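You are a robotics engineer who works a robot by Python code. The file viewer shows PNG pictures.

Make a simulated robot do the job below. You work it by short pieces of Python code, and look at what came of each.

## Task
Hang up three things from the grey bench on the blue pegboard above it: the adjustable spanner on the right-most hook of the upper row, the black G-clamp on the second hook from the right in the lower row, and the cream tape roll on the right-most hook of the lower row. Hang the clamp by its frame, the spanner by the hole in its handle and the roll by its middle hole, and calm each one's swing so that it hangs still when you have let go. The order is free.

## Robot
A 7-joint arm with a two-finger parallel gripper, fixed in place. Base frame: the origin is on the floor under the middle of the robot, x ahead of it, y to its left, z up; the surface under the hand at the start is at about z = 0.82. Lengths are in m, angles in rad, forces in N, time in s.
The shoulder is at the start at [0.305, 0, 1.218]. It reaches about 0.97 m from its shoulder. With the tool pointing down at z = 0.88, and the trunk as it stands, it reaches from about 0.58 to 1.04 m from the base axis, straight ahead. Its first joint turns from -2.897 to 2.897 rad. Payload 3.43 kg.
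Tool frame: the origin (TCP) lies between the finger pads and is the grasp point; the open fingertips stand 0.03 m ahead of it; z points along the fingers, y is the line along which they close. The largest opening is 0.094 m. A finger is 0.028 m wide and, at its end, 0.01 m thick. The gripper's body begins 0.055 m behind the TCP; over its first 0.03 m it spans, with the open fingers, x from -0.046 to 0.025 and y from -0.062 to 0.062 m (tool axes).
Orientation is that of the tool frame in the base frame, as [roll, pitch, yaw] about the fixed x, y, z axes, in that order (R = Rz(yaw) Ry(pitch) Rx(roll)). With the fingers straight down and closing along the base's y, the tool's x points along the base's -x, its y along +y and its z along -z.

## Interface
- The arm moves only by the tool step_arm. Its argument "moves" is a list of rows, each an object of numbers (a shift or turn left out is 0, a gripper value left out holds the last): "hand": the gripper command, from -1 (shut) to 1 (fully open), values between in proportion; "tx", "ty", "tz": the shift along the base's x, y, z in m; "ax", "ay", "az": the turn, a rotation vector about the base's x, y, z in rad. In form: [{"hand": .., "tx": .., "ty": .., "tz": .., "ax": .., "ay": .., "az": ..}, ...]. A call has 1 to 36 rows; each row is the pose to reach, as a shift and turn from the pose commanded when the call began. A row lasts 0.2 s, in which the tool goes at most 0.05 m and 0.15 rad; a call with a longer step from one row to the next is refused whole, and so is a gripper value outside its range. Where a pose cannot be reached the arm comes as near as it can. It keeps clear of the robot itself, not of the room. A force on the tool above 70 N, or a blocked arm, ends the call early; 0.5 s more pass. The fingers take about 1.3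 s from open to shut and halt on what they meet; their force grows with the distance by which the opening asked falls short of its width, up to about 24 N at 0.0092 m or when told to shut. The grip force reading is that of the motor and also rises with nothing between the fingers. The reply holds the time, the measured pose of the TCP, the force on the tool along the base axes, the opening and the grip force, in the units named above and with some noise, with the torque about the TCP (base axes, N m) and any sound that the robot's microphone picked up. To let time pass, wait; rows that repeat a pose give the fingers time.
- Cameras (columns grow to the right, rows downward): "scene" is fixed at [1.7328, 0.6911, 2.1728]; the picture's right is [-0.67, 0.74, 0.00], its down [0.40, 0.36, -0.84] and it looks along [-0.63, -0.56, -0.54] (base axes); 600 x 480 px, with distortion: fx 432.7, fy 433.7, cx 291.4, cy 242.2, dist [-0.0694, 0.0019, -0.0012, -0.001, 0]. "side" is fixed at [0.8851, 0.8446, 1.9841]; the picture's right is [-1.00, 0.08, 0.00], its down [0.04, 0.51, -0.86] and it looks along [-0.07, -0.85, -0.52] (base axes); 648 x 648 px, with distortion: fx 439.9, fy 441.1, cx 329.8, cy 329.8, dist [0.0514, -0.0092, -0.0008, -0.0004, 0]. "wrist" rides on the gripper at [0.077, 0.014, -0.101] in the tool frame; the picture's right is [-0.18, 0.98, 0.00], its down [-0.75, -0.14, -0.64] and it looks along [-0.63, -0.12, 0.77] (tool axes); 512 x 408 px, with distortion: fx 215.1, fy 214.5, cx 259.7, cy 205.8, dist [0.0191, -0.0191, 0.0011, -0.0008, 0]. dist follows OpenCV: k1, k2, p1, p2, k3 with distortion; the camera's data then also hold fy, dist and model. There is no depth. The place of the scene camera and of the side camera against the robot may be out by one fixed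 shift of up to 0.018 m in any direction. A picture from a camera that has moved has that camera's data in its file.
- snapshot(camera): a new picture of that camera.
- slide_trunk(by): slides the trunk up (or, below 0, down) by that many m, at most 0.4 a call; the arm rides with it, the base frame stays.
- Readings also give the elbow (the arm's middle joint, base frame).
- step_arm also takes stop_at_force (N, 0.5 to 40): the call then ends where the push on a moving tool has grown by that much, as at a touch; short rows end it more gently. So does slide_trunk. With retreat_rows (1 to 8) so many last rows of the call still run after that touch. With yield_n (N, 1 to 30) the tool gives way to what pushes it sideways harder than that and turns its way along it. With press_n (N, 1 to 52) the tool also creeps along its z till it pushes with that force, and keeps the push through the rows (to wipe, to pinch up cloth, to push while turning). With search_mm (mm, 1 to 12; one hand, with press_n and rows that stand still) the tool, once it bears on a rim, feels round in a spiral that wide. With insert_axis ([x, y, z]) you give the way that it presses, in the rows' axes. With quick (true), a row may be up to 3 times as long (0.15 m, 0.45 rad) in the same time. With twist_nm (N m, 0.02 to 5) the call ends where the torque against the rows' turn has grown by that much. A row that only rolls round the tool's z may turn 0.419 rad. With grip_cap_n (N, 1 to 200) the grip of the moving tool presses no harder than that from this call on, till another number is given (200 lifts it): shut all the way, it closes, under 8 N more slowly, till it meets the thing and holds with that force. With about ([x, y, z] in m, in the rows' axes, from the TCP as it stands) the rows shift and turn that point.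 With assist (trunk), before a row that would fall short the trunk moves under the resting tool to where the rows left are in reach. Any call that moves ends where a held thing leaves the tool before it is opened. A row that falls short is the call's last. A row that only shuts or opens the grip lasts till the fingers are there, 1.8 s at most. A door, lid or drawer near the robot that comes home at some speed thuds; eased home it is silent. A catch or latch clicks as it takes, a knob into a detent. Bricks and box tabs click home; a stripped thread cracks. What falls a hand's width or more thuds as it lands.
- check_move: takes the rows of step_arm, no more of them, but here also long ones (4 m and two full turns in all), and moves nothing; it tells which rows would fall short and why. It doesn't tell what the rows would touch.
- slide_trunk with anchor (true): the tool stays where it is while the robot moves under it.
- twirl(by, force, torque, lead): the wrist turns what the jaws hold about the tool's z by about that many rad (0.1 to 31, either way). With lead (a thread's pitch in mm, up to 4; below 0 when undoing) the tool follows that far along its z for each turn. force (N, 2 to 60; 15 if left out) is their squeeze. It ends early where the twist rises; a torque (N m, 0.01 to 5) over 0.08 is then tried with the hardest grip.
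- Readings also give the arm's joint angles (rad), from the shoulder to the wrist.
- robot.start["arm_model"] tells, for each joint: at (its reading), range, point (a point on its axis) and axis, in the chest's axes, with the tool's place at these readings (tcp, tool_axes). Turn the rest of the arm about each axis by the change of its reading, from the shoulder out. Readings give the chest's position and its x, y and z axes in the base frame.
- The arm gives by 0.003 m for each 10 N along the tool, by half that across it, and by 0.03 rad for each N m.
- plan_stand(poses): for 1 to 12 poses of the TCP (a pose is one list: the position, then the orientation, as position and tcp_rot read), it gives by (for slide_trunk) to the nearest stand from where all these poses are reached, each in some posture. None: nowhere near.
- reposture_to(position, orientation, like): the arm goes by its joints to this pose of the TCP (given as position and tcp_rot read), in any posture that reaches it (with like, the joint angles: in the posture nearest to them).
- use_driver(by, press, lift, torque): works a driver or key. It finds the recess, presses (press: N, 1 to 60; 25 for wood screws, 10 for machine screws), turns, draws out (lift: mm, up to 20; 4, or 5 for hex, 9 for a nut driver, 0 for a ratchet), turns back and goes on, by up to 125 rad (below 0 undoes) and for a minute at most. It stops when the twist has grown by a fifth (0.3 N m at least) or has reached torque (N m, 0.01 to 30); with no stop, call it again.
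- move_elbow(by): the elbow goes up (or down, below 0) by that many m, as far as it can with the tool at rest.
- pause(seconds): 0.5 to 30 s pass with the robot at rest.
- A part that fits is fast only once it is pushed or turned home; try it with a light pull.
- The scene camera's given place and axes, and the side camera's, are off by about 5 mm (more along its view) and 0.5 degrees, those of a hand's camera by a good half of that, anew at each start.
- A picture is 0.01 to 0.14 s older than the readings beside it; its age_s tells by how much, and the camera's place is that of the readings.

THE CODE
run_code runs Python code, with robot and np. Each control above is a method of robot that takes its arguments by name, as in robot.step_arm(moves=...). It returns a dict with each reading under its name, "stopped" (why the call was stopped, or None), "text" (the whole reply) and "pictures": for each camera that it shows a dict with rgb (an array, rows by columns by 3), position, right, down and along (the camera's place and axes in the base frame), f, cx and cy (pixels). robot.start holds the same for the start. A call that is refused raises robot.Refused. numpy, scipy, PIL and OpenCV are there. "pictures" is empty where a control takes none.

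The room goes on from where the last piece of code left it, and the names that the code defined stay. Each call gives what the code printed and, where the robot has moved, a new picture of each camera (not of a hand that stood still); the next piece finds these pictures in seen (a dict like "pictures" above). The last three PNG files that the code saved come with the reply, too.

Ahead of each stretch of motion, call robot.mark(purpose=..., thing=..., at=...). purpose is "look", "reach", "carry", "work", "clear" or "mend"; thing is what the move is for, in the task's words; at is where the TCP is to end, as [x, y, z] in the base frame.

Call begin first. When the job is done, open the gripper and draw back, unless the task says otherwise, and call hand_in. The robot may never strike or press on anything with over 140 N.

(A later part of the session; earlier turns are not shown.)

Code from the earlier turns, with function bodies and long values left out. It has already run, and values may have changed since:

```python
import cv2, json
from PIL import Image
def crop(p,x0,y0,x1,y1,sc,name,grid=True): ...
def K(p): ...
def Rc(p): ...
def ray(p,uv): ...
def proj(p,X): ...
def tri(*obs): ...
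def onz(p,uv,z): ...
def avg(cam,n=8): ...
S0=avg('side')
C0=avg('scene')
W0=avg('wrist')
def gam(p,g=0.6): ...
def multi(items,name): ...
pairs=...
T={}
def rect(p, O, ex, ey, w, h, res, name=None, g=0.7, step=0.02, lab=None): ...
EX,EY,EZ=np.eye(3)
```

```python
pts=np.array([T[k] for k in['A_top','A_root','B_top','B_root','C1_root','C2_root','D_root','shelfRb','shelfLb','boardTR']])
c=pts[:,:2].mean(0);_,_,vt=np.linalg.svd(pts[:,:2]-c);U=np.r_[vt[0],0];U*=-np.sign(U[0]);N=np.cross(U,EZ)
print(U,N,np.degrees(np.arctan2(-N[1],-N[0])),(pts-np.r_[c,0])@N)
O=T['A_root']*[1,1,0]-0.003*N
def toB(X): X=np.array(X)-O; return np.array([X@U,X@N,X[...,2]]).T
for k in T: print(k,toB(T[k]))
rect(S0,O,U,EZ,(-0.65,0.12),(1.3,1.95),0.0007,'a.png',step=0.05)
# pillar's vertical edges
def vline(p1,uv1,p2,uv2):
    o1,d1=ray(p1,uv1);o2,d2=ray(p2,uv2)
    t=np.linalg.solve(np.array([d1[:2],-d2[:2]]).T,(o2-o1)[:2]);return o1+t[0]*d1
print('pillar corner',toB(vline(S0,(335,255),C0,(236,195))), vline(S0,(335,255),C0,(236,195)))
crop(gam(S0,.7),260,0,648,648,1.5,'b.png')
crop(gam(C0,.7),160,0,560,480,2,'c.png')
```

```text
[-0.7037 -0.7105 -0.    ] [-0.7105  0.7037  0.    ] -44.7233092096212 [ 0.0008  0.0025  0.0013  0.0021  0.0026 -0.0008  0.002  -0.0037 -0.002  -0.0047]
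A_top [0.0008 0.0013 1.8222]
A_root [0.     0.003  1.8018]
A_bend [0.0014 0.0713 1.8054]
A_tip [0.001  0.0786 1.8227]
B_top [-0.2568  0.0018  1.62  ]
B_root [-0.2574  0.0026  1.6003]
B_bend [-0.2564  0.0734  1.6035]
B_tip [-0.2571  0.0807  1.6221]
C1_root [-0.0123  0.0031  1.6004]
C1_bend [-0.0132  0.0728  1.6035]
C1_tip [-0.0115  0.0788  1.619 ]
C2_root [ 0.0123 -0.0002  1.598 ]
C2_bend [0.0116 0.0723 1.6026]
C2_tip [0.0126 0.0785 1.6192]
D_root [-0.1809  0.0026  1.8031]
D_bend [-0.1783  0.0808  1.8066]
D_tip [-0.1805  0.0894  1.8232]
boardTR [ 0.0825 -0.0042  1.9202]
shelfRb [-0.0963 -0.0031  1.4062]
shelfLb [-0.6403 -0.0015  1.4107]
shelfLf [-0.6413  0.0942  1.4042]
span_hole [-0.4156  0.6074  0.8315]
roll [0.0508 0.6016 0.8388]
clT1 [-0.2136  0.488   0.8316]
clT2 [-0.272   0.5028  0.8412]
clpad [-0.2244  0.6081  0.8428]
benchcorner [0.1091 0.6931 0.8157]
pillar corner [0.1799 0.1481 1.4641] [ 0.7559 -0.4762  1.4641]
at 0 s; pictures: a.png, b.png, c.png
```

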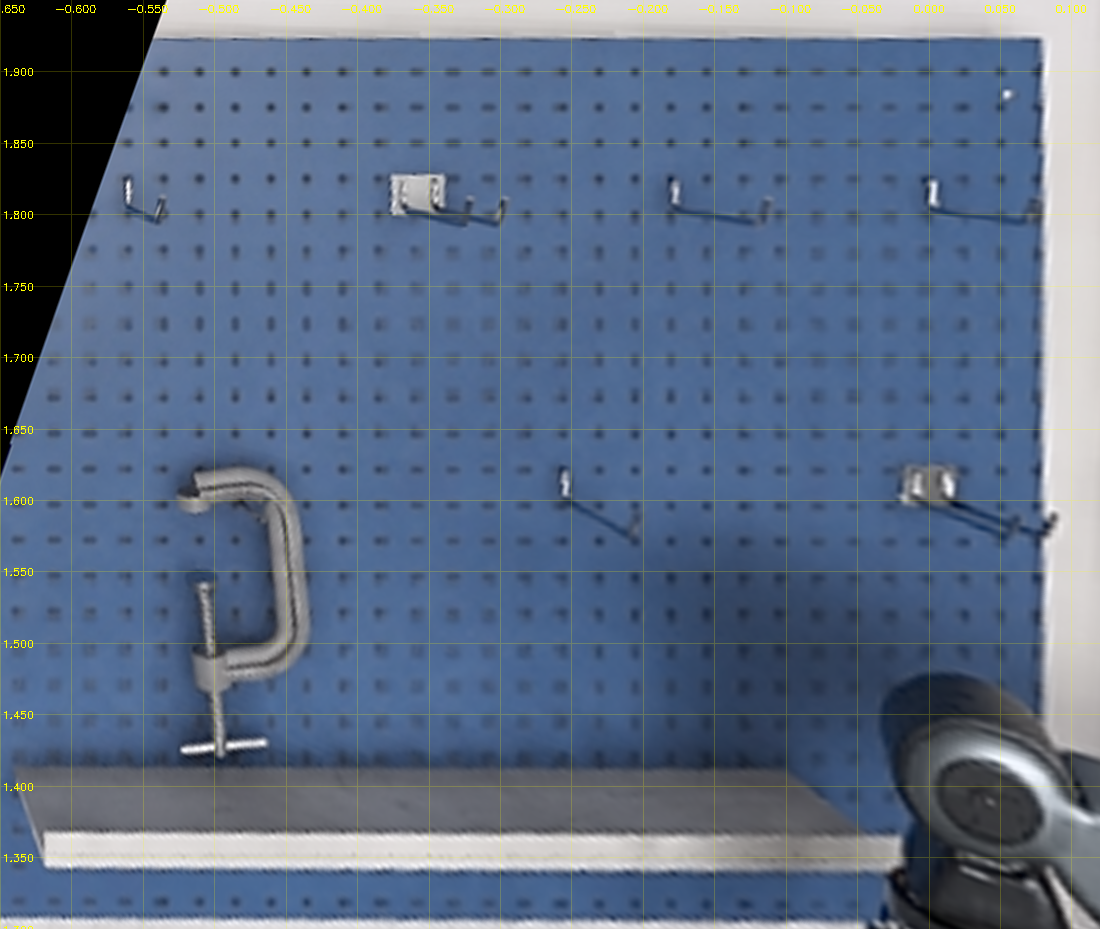

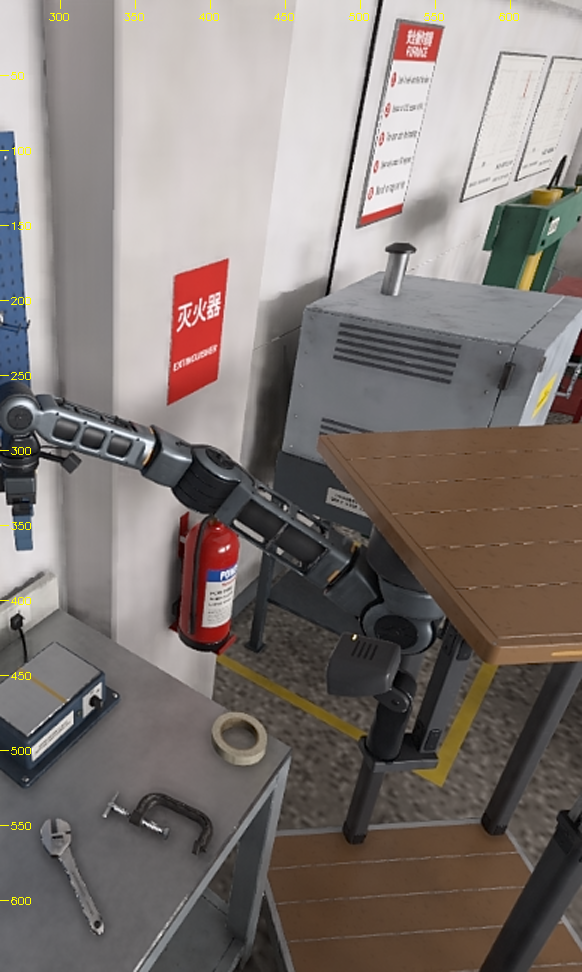

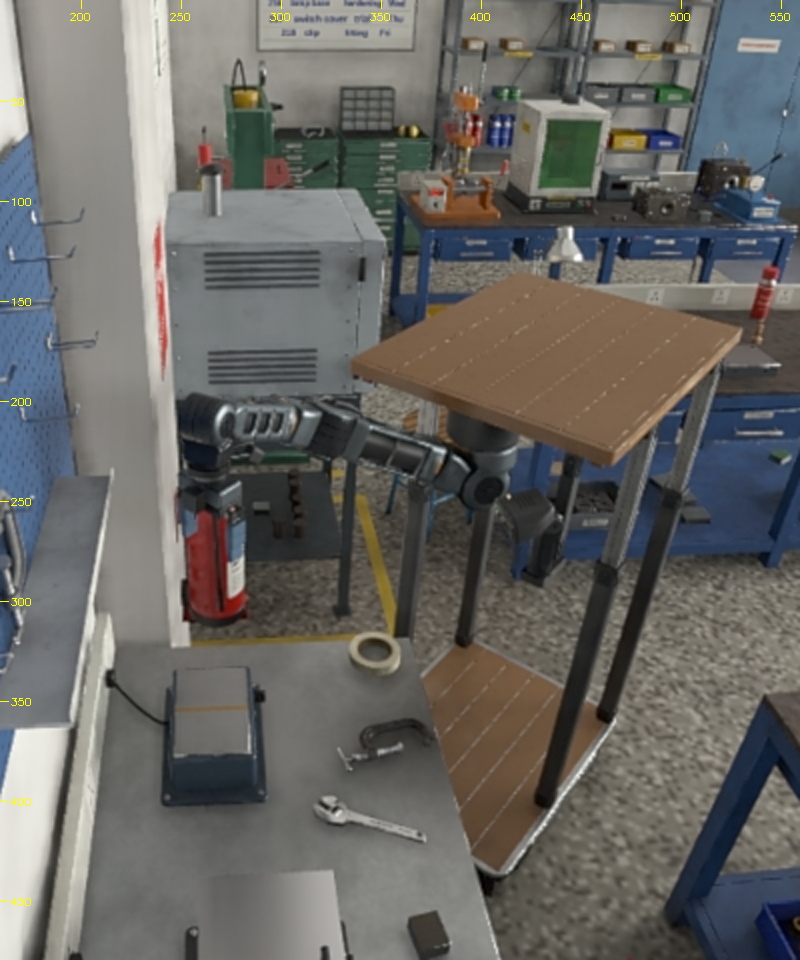

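```python
from scipy.spatial.transform import Rotation as Rot, Slerp
from scipy.optimize import least_squares
def rpy(R): return Rot.from_matrix(R).as_euler('xyz')
def Rof(r): return Rot.from_euler('xyz',r).as_matrix()
def rv(v): return Rot.from_rotvec(v).as_matrix()
F=-N
def Rhang(pitch,roll=0,yaw=0):
    # tool z into the board, pitched down by pitch (deg); tool x up; roll about the board normal
    p=np.radians(pitch); z=F*np.cos(p)-EZ*np.sin(p); x=F*np.sin(p)+EZ*np.cos(p)
    return rv(EZ*np.radians(yaw))@rv(F*np.radians(roll))@np.array([x,np.cross(z,x),z]).T
def Rdown(yaw,lean=0):
    a=np.radians(yaw);l=np.radians(lean);h=np.array([np.cos(a),np.sin(a),0])
    z=-EZ*np.cos(l)+h*np.sin(l);x=h*np.cos(l)+EZ*np.sin(l)
    return np.array([x,np.cross(z,x),z]).T
for k,(a,b) in {'p1':((472.5,289.5),(335.5,179)),'p2':((586,432),(466,226))}.items(): print(tri((S0,a),(C0,b)))
tip=T['A_tip']+[0.006,-0.003,0]
for al,L in[(0,0.07),(20,0.08),(30,0.09)]:
  for tilt in [0,15,30,45,60]:
    R=Rhang(tilt-al);a=np.radians(al)
    h=np.array([L*np.cos(a),0,0.022+L*np.sin(a)])
    p=tip-R@h
    r=robot.plan_stand(poses=[list(map(float,np.r_[p,rpy(R)]))])
    print(al,tilt,p,r['text'].replace('\n',' | '))
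```

```text
(array([ 0.3695, -0.2863,  1.4165]), [0.0011810007176490784, 0.0011810007176496977])
(array([0.3731, 0.2874, 1.4126]), [0.0026839865848274644, 0.0026839865848274783])
solution.py:74: UserWarning: Gimbal lock detected. Setting third angle to zero since it is not possible to uniquely determine all angles.
0 0 [ 0.9215 -0.3855  1.7527] by: 0.1
0 15 [ 0.9091 -0.3733  1.7607] by: 0.1
0 30 [ 0.8987 -0.363   1.773 ] by: None
0 45 [ 0.8909 -0.3552  1.7887] by: None
0 60 [ 0.8862 -0.3506  1.8067] by: None
20 0 [ 0.9224 -0.3865  1.7351] by: 0.1
20 15 [ 0.9068 -0.371   1.7435] by: 0.1
20 30 [ 0.8933 -0.3576  1.7572] by: 0.1
20 45 [ 0.8828 -0.3472  1.7754] by: None
20 60 [ 0.8759 -0.3404  1.7968] by: None
30 0 [ 0.9236 -0.3876  1.7217] by: 0.1
30 15 [ 0.9055 -0.3697  1.73  ] by: 0.1
30 30 [ 0.8895 -0.3539  1.7447] by: 0.1
30 45 [ 0.8768 -0.3413  1.7647] by: 0.1
30 60 [ 0.8682 -0.3328  1.7887] by: None
at 0 s; pictures: scene, wrist, side
```

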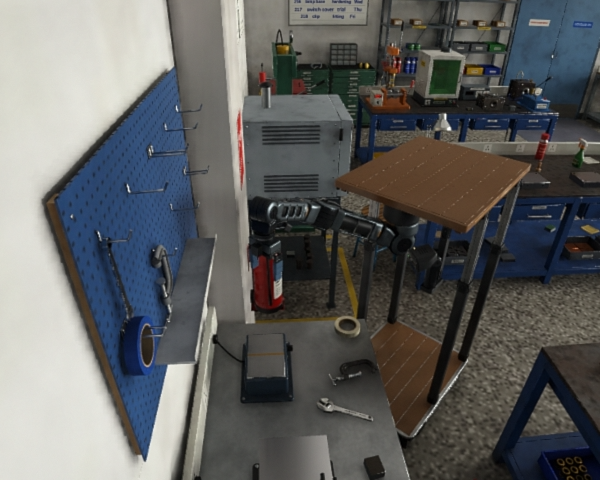

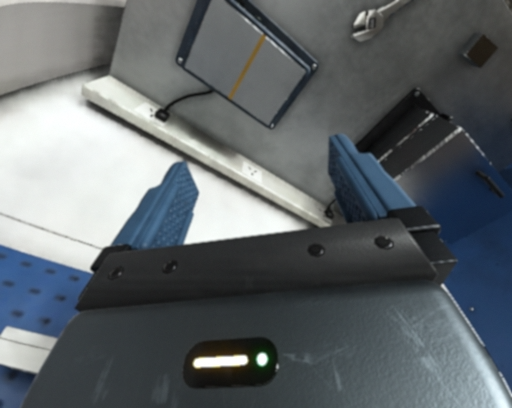

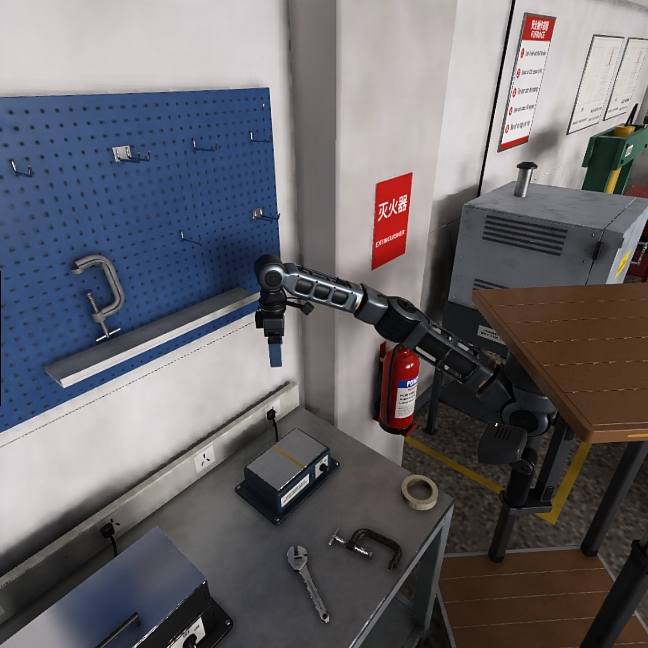

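```python
import warnings; warnings.filterwarnings('ignore')
AM=robot.start['arm_model'];q0=np.array(AM['at']);RNG=np.array(AM['range']);PT=np.array(AM['point']);AX=np.array(AM['axis']);AX/=np.linalg.norm(AX,axis=1)[:,None]
CH=np.array(robot.start['chest position']);CA=np.array(robot.start['chest axes']).T
TA=np.array(AM['tool_axes']).T
def rod(a,t):
    Kx=np.array([[0,-a[2],a[1]],[a[2],0,-a[0]],[-a[1],a[0],0]]);return np.eye(3)+np.sin(t)*Kx+(1-np.cos(t))*Kx@Kx
def fk(q,tr=0,full=False):
    R=np.eye(3);t=np.zeros(3);ps=[];axs=[]
    for i in range(7):
        ps.append(R@PT[i]+t);axs.append(R@AX[i])
        Ri=rod(AX[i],q[i]-q0[i]);t=t+R@(PT[i]-Ri@PT[i]);R=R@Ri
    p=R@np.array(AM['tcp'])+t;o=CH+[0,0,tr]
    if full: return o+CA@p,CA@R@TA,o+np.array(ps)@CA.T,np.array(axs)@CA.T
    return o+CA@p,CA@R@TA
print(fk(q0))
def ik(p,R,qs,tr=0,w=1e-3):
    def f(q):
        a,b=fk(q,tr);return np.r_[a-p,0.3*Rot.from_matrix(b@R.T).as_rotvec(),w*(q-qs)]
    s=least_squares(f,np.clip(qs,RNG[:,0]+1e-3,RNG[:,1]-1e-3),bounds=(RNG[:,0],RNG[:,1]))
    return s.x,np.linalg.norm(s.fun[:6])
for al,L in[(0,0.07),(20,0.085),(30,0.1)]:
  q=q0.copy();q[6]=-2.5;q[5]=-1
  for tilt in [0,15,30,40,50,60]:
    R=Rhang(tilt-al);a=np.radians(al)
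    h=np.array([L*np.cos(a),0,0.022+L*np.sin(a)])
    p=tip-R@h
    q,e=ik(p,R,q,0.155)
    print(al,tilt,p,q.round(2),round(e,4), proj(W0,np.array(robot.start['position'])+Rof(robot.start['tcp_rot'])@h))
```

```text
(array([ 0.9467, -0.1345,  1.3573]), array([[-1.    ,  0.0002,  0.0008],
       [ 0.0002,  1.    ,  0.0001],
       [-0.0008,  0.0001, -1.    ]]))
0 0 [ 0.9215 -0.3855  1.7527] [ 1.22  2.16 -1.3   1.31  0.74 -1.09 -1.99] 0.0 [[231.619   53.0456]]
0 15 [ 0.9091 -0.3733  1.7607] [ 1.13  2.16 -1.16  1.15  0.97 -1.3  -2.27] 0.0 [[231.619   53.0456]]
0 30 [ 0.8987 -0.363   1.773 ] [ 0.93  2.16 -0.99  0.83  0.95 -1.57 -2.54] 0.0 [[231.619   53.0456]]
0 40 [ 0.8932 -0.3575  1.7832] [ 0.49  2.16 -0.06  0.42 -0.16 -1.73 -2.97] 0.0026 [[231.619   53.0456]]
0 50 [ 0.889  -0.3533  1.7945] [ 0.49  2.16 -0.    0.44 -0.2  -1.86 -2.98] 0.0361 [[231.619   53.0456]]
0 60 [ 0.8862 -0.3506  1.8067] [ 0.5   2.16 -0.    0.46 -0.16 -1.98 -2.98] 0.0709 [[231.619   53.0456]]
20 0 [ 0.9224 -0.3865  1.7301] [ 1.23  1.94 -1.24  1.48  0.13 -1.08 -1.78] 0.0 [[232.1709  26.393 ]]
20 15 [ 0.9059 -0.3701  1.7386] [ 1.24  2.02 -1.16  1.47  0.52 -1.2  -1.98] 0.0 [[232.1709  26.393 ]]
20 30 [ 0.8915 -0.3559  1.7529] [ 1.19  2.09 -1.08  1.34  0.82 -1.35 -2.18] 0.0 [[232.1709  26.393 ]]
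20 40 [ 0.8836 -0.348   1.7651] [ 1.13  2.15 -1.04  1.19  0.98 -1.47 -2.31] 0.0 [[232.1709  26.393 ]]
20 50 [ 0.8773 -0.3418  1.779 ] [ 0.98  2.16 -0.94  0.96  0.96 -1.64 -2.49] 0.0 [[232.1709  26.393 ]]
20 60 [ 0.8728 -0.3374  1.7943] [ 0.63  2.16 -0.44  0.56  0.32 -1.83 -2.83] 0.0001 [[232.1709  26.393 ]]
30 0 [ 0.9236 -0.3876  1.7117] [ 1.22  1.82 -1.25  1.52 -0.18 -1.06 -1.67] 0.0 [[232.6658  12.3187]]
30 15 [ 0.9036 -0.3679  1.7204] [ 1.26  1.92 -1.17  1.58  0.24 -1.18 -1.87] 0.0 [[232.6658  12.3187]]
30 30 [ 0.886  -0.3504  1.7361] [ 1.24  2.   -1.07  1.53  0.6  -1.32 -2.06] 0.0 [[232.6658  12.3187]]
30 40 [ 0.876  -0.3405  1.7499] [ 1.21  2.06 -1.02  1.43  0.79 -1.43 -2.17] 0.0 [[232.6658  12.3187]]
30 50 [ 0.868  -0.3326  1.7659] [ 1.14  2.13 -0.98  1.27  0.95 -1.54 -2.29] 0.0 [[232.6658  12.3187]]
30 60 [ 0.862  -0.3267  1.7837] [ 1.01  2.16 -0.91  1.03  0.97 -1.69 -2.45] 0.0 [[232.6658  12.3187]]
at 0 s; pictures: none, as the robot has not moved
```

```python
r=robot.snapshot(camera='wrist');print(r['text'], list(r.keys()))
CMD={'p':np.array([0.95,-0.135,1.3545]),'R':Rof(robot.start['tcp_rot']),'h':1.0}
def hv(w): return float(np.clip(-1+2*w/0.094,-1,1))
def mkrows(poses,hands=None):
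    rows=[]
    for i,(p,R) in enumerate(poses):
        d=p-CMD['p'];a=Rot.from_matrix(R@CMD['R'].T).as_rotvec()
        row=dict(tx=float(d[0]),ty=float(d[1]),tz=float(d[2]),ax=float(a[0]),ay=float(a[1]),az=float(a[2]))
        if hands is not None: row['hand']=float(hands[i])
        rows.append(row)
    return rows
def timed(fun,v=0.04,w=0.12,ramp=3,M=400):
    # fun(s)->(p,R), s in 0..1 ; resample with eased ends
    ss=np.linspace(0,1,M);P=[fun(s) for s in ss]
    c=np.r_[0,np.cumsum([max(np.linalg.norm(P[i+1][0]-P[i][0])/v,Rot.from_matrix(P[i+1][1]@P[i][1].T).magnitude()/w,1e-9) for i in range(M-1)])]
    n=1
    while True:
        sp=np.array([min(1,(i+1)/(ramp+1),(n-i)/(ramp+1)) for i in range(n)])
        if sp.sum()>=c[-1]:break
        n+=1
    return [fun(np.interp(t,c,ss)) for t in np.cumsum(sp)/sp.sum()*c[-1]]
def bez(pts,s):
    pts=[np.array(p,float) for p in pts]
    while len(pts)>1: pts=[(1-s)*a+s*b for a,b in zip(pts[:-1],pts[1:])]
    return pts[0]
def line(p,R=None,via=(),**k):
    p0,R0=CMD['p'].copy(),CMD['R'].copy();R=R0 if R is None else R
    a=Rot.from_matrix(R@R0.T).as_rotvec()
    return timed(lambda s:(bez([p0,*via,p],s),rv(a*s)@R0),**k)
LOG=[]
def go(poses,hand=None,hands=None,show=True,**kw):
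    if hand is not None: hands=np.linspace(CMD['h'],hand,len(poses)+1)[1:]
    r=robot.step_arm(moves=mkrows(poses,hands),**kw)
    if hands is not None: CMD['h']=float(hands[-1])
    if r['stopped'] is None: CMD['p'],CMD['R']=poses[-1][0].copy(),poses[-1][1].copy()
    else: CMD['p'],CMD['R']=np.array(r['position']),Rof(r['tcp_rot'])
    LOG.append(r)
    if show:
        print(r['text']);print('stopped',r['stopped'],'err',np.array(r['position'])-poses[-1][0],Rot.from_matrix(Rof(r['tcp_rot'])@poses[-1][1].T).as_rotvec())
    return r
def chk(poses): print(len(poses),robot.check_move(moves=mkrows(poses))['text'])
path=line(np.array([0.70,0.07,1.02]),Rdown(148),via=[[0.76,0.03,1.2]])
chk(path+[(np.array([0.684,0.078,0.853]),Rdown(148))])
```

```text
taken ['stopped', 'text', 'taken', 'pictures']
16 every row is in reach
at 0 s; pictures: scene, wrist, side
```

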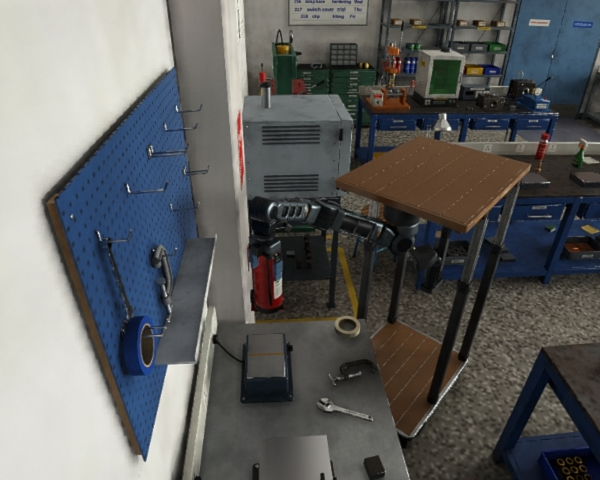

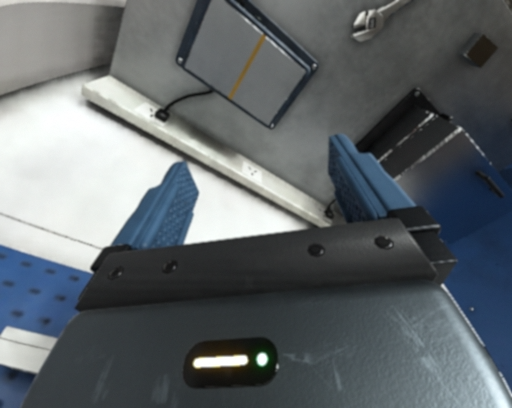

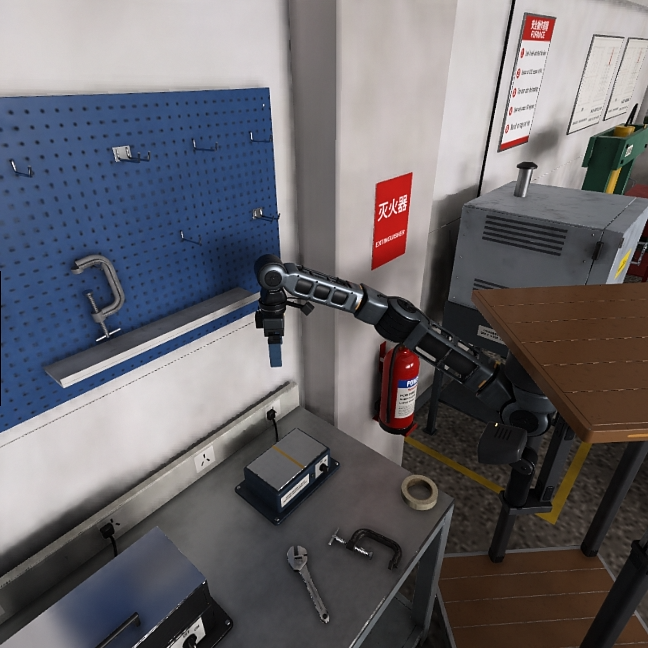

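```python
robot.mark(purpose='reach',thing='black G-clamp',at=[0.684,0.078,0.853])
path=line(np.array([0.69,0.075,0.99]),Rdown(148),via=[[0.74,0.04,1.2]])
r=go(path,hand=hv(0.05))
W1=avg('wrist');S1=avg('side');C1=avg('scene');R1=r
crop(gam(W1,.7),0,0,512,280,2.2,'a.png')
rect(W1,[0,0,0.832],EX,EY,(0.60,0.98),(0.0,0.32),0.0004,'b.png')
```

```text
time_s: 4.3
position: [0.6888, 0.0759, 0.9917]
tcp_rot: [3.141, 0.005, 2.586]
wrist_force: [0.3, -0.2, -0.3]
ft_torque: [-0.04, -0.01, -0.02]
gripper_width: 0.0498
gripper_force: 0.0
joint angles: [0.826, 1.703, -1.709, 2.286, 1.578, -1.381, 2.005]
elbow: [0.6049, -0.2652, 1.2629]
joints allow a turn about the tool's z of: [0.873, -4.887]
trunk travel left (down, up): [-0.333, 0.157]
chest position: [0.3075, -0.0014, 1.2156]
chest axes: [[1.0, 0.0, -0.0015], [0.0, 1.0, 0.0001], [0.0015, -0.0001, 1.0]]
stopped None err [-0.0012  0.0009  0.0017] [-0.0021 -0.0046  0.0029]
at 4 s; pictures: scene, wrist, side, a.png, b.png
```

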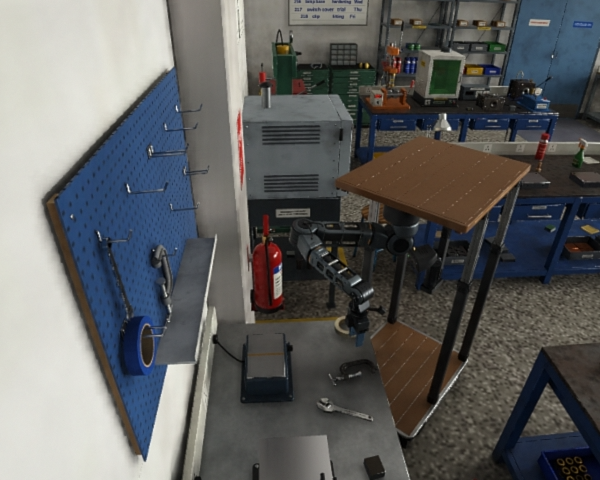

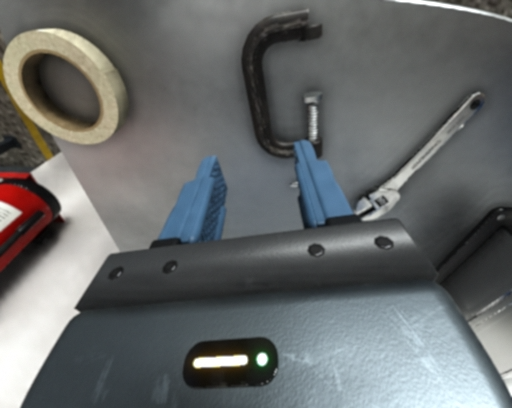

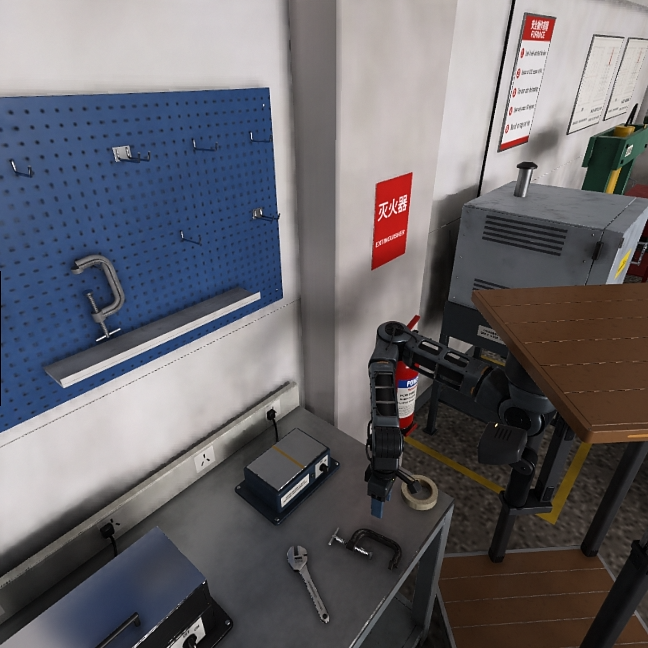

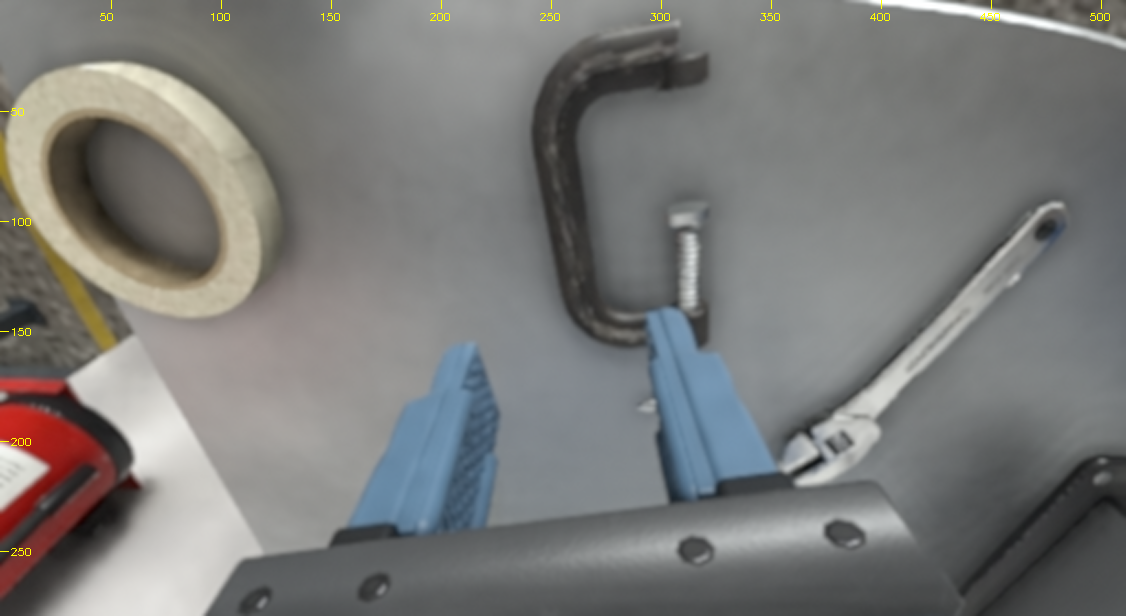

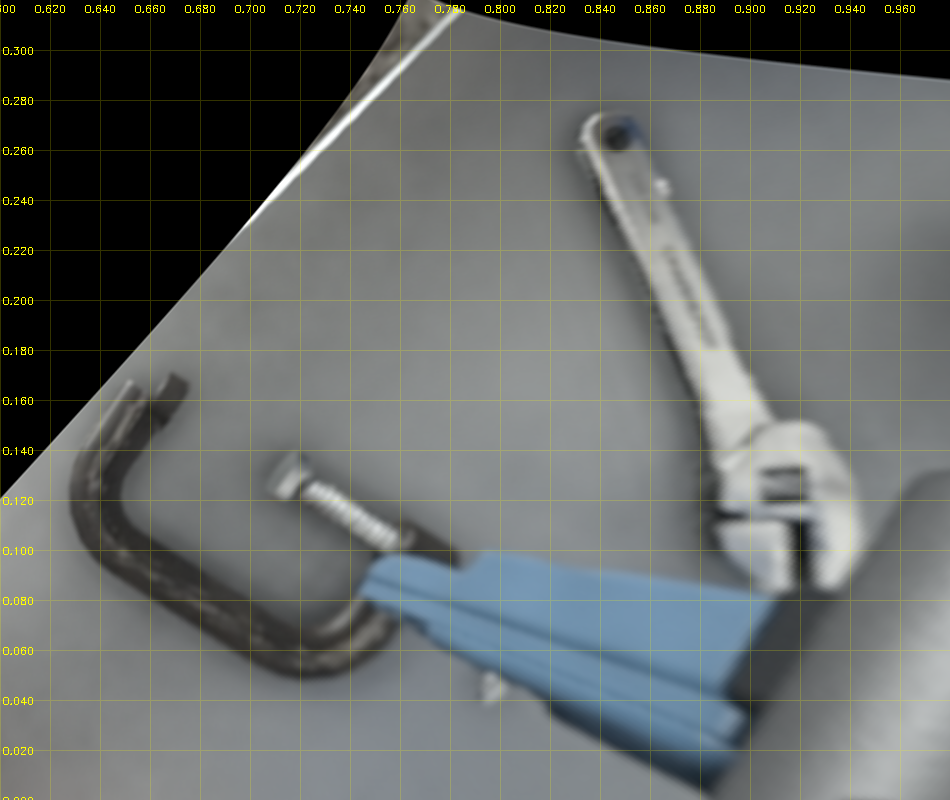

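```python
a=np.radians(148);cu=np.array([np.cos(a),np.sin(a),0]);cr=np.cross(cu,EZ)
Oc=np.array([0.68,0.079,0.832])
i1=rect(W1,Oc,cr,cu,(-0.04,0.10),(-0.135,0.085),0.0003,step=0.01,g=.6)
i2=rect(S0,Oc,cr,cu,(-0.04,0.10),(-0.135,0.085),0.0003,step=0.01,g=.6)
i3=rect(S0,O+0.03*N-0.45*U+EZ*1.55,-U,EZ,(-0.02,0.12),(-0.125,0.095),0.0003,step=0.01,g=.8)
Image.fromarray(np.hstack([i1[:730],i2[:730],i3[:730]])).save('a.png')
i1=rect(W1,[0,0,0.842],EX,EY,(0.45,0.61),(-0.15,0.01),0.0003,step=0.02,g=.8)
i2=rect(S0,[0,0,0.842],EX,EY,(0.45,0.61),(-0.15,0.01),0.0003,step=0.02,g=.6)
Image.fromarray(np.hstack([i1,i2])).save('b.png')
multi([(gam(S0,.8),60,245,135,350,8),(gam(C0,.8),135,230,195,335,8)],'c.png')
print(tri((W1,(475.3,103.3)),(S0,(324.6,615.6)),(C0,(369.5,416.8))))
print(tri((W1,(500.5,116.5)),(W0,(314.3,65.3))), tri((W1,(500.5,116.5)),(W0,(416.5,92.8))))
```

```text
(array([0.8481, 0.2684, 0.829 ]), [0.0015220357024858778, 0.0009783013015855209, 0.0014130237495243725])
(array([0.8984, 0.1229, 0.8716]), [0.14765592999150925, 0.14765592999150923]) (array([1.1851, 0.4639, 0.5164]), [0.01124217048180312, 0.011242170481803294])
at 4 s; pictures: a.png, b.png, c.png
```

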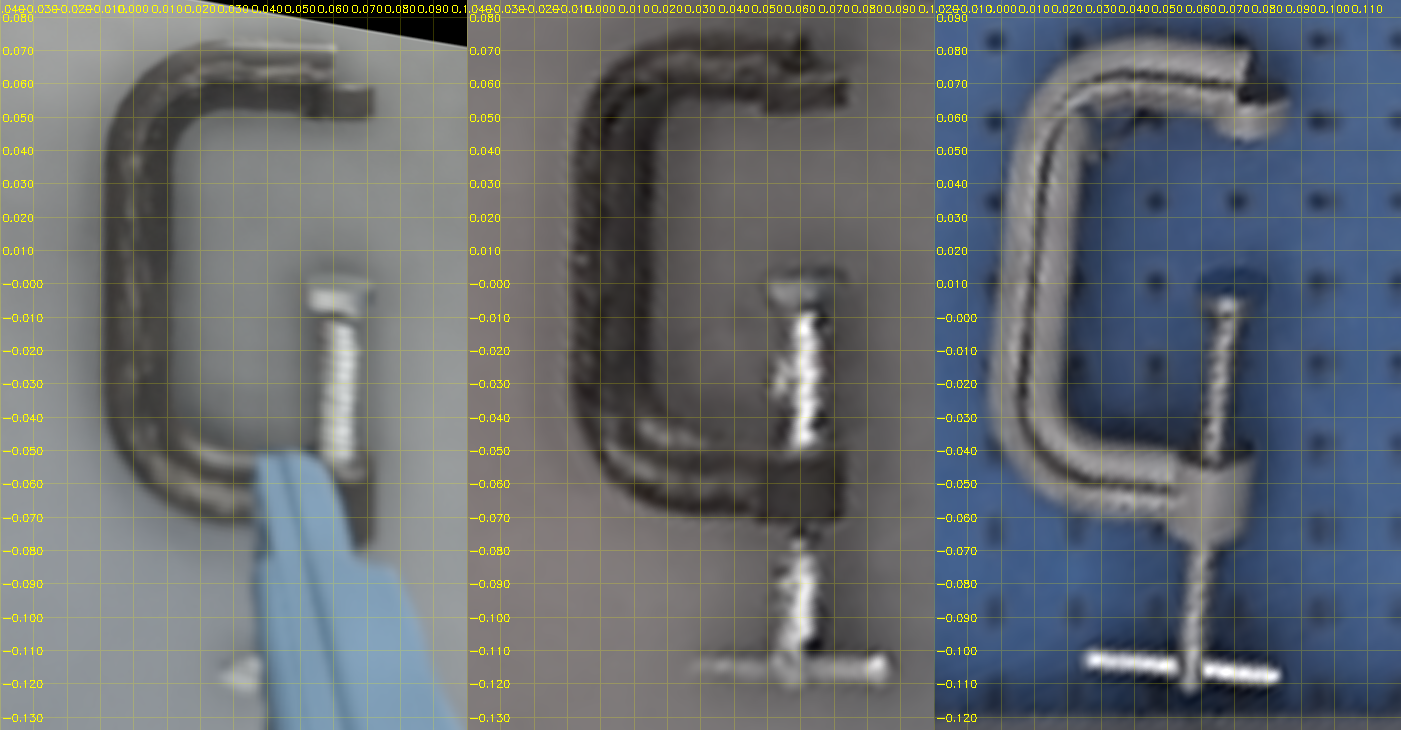

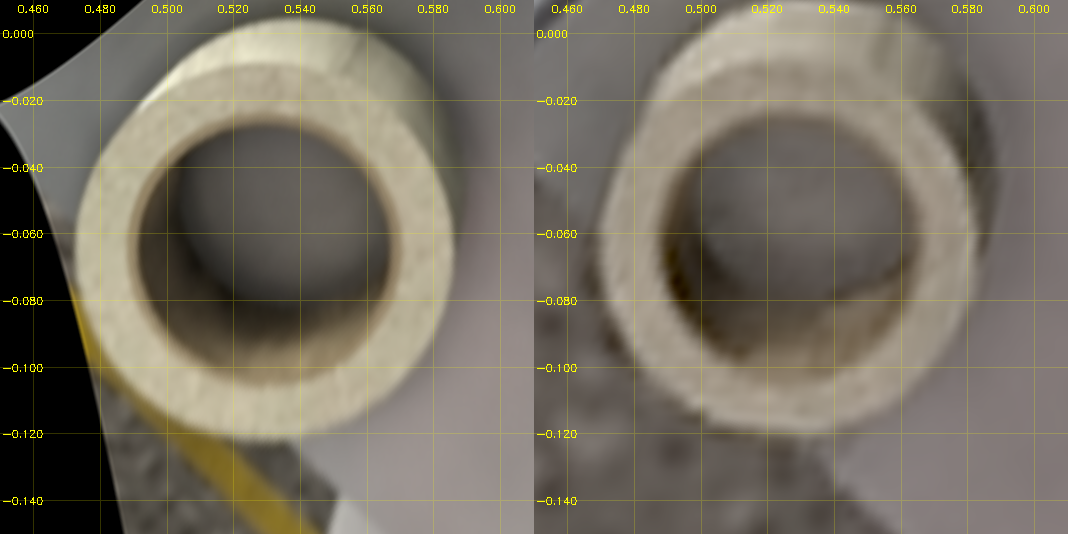

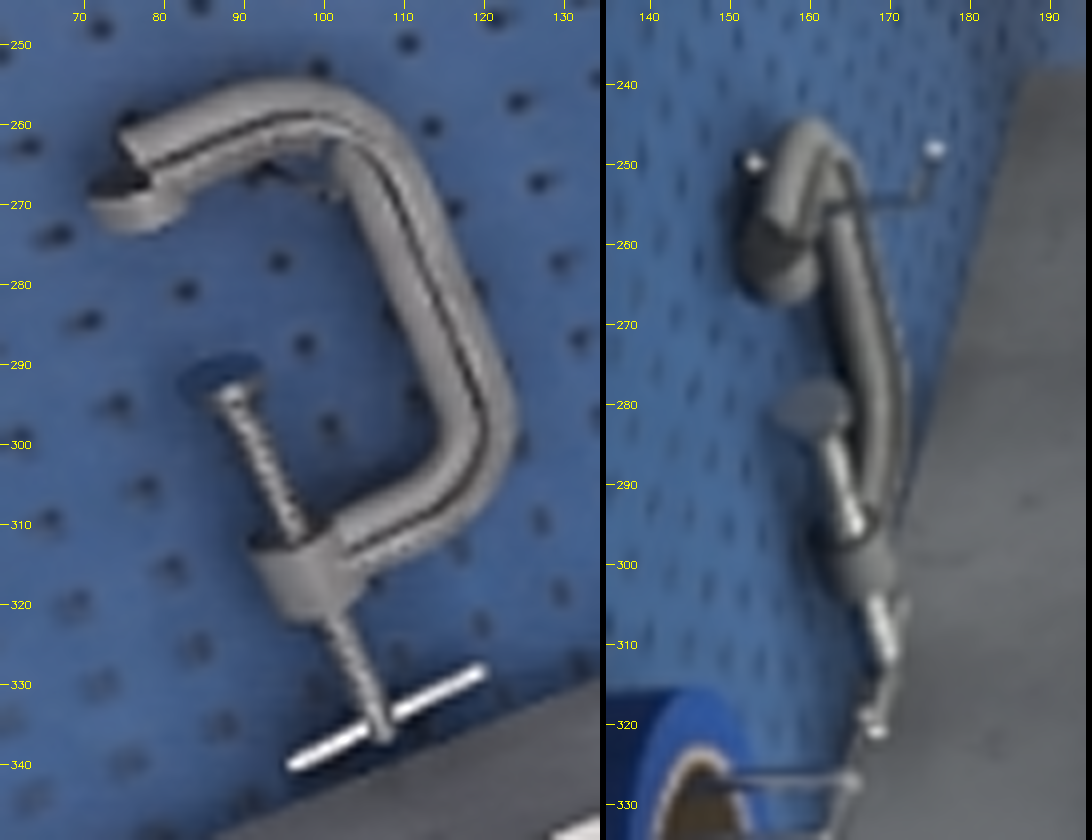

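```python
G=Oc+cr*0.002-cu*0.008;G[2]=0.853
robot.mark(purpose='reach',thing='black G-clamp',at=list(map(float,G)))
r=go(line(G+[0,0,0.022],Rdown(148),v=0.035,ramp=2),hand=hv(0.044))
W2=avg('wrist');R2=r
crop(gam(W2,.7),100,0,420,260,3.5,'a.png')
ims=[rect(W,Oc,cr,cu,(-0.04,0.10),(-0.135,0.085),0.0003,step=0.01,g=.6) for W in(W1,W2)]
Image.fromarray(np.hstack(ims)).save('b.png')
```

```text
time_s: 5.9
position: [0.686, 0.0765, 0.8756]
tcp_rot: [-3.138, 0.0, 2.589]
wrist_force: [-0.3, 0.1, -1.0]
ft_torque: [0.0, 0.02, 0.01]
gripper_width: 0.0441
gripper_force: 0.1
joint angles: [0.785, 1.527, -1.946, 2.217, 1.302, -1.304, 2.032]
elbow: [0.6159, -0.258, 1.1896]
joints allow a turn about the tool's z of: [1.047, -5.061]
trunk travel left (down, up): [-0.333, 0.157]
chest position: [0.3071, 0.0003, 1.2187]
chest axes: [[1.0, 0.0, -0.0016], [0.0, 1.0, 0.0001], [0.0016, -0.0001, 1.0]]
stopped None err [-0.0018  0.      0.0006] [-0.0031  0.0019  0.0059]
at 6 s; pictures: scene, wrist, side, a.png, b.png
```

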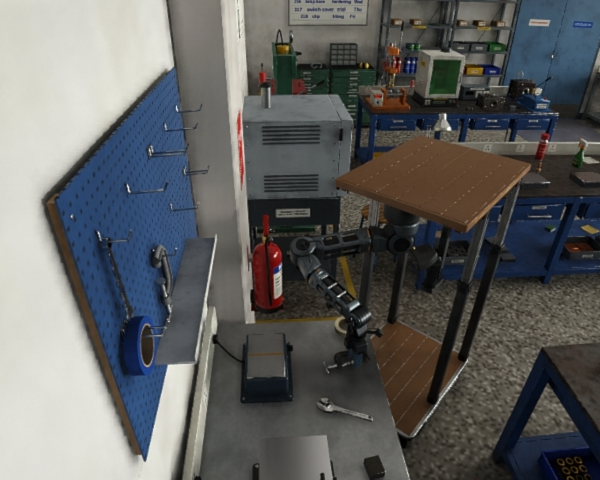

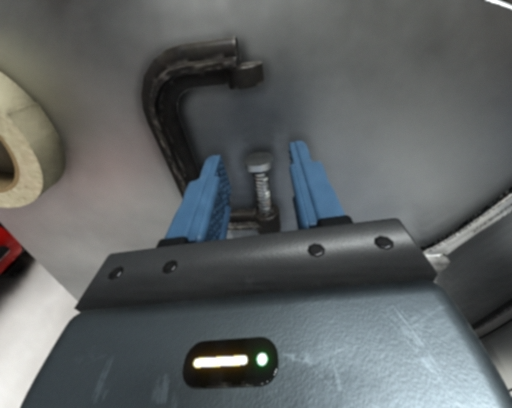

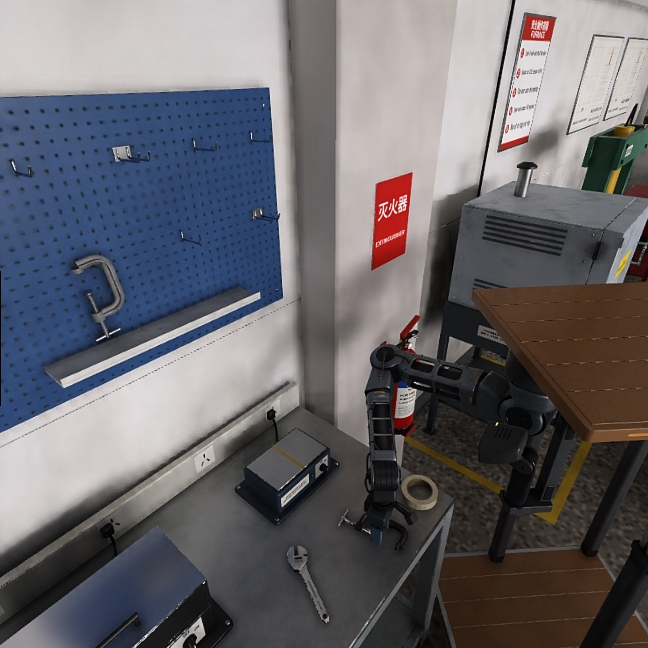

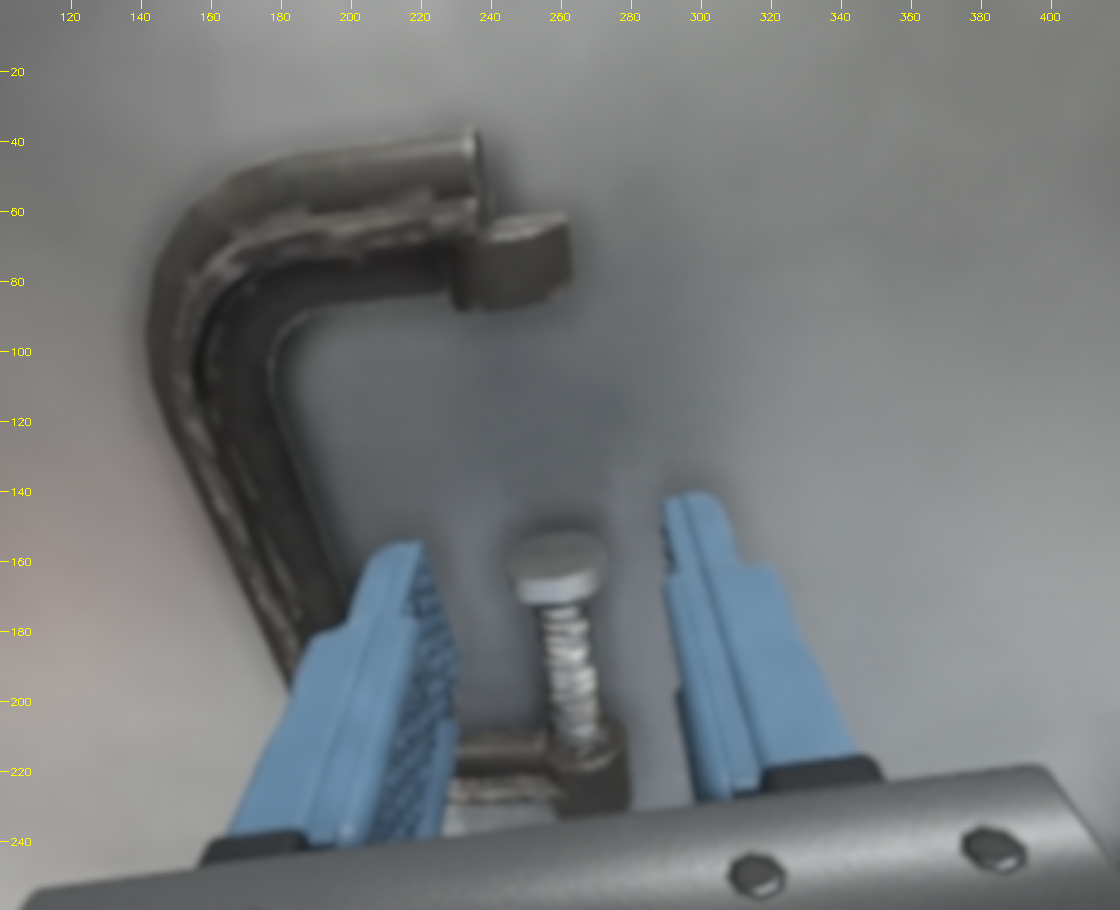

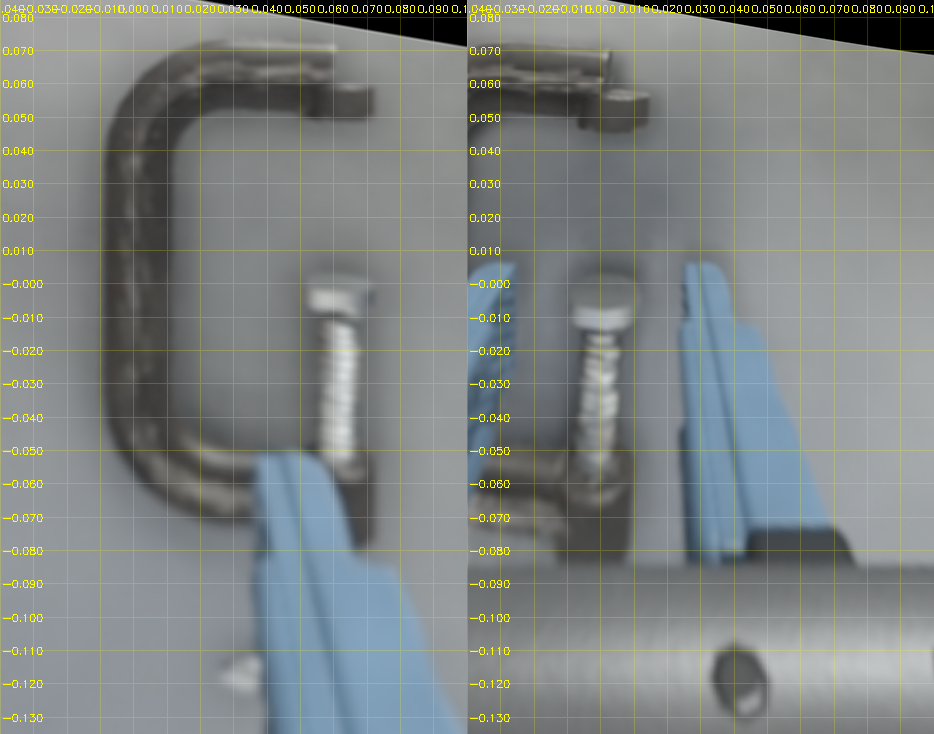

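```python
S2=avg('side');C2=avg('scene');W2=avg('wrist')
d=np.abs(S2['rgb']-S0['rgb']).mean(2)
Image.fromarray(np.clip(d*5,0,255).astype(np.uint8)).resize((972,972)).save('a.png')
ims=[rect(W,Oc,cr,cu,(-0.14,0.05),(-0.135,0.085),0.0003,step=0.02,g=.6) for W in(W2,S2)]
Image.fromarray(np.hstack(ims)).save('b.png')
crop(gam(S2,.7),270,440,460,640,5,'c.png')
```

```text
at 6 s; pictures: a.png, b.png, c.png
```

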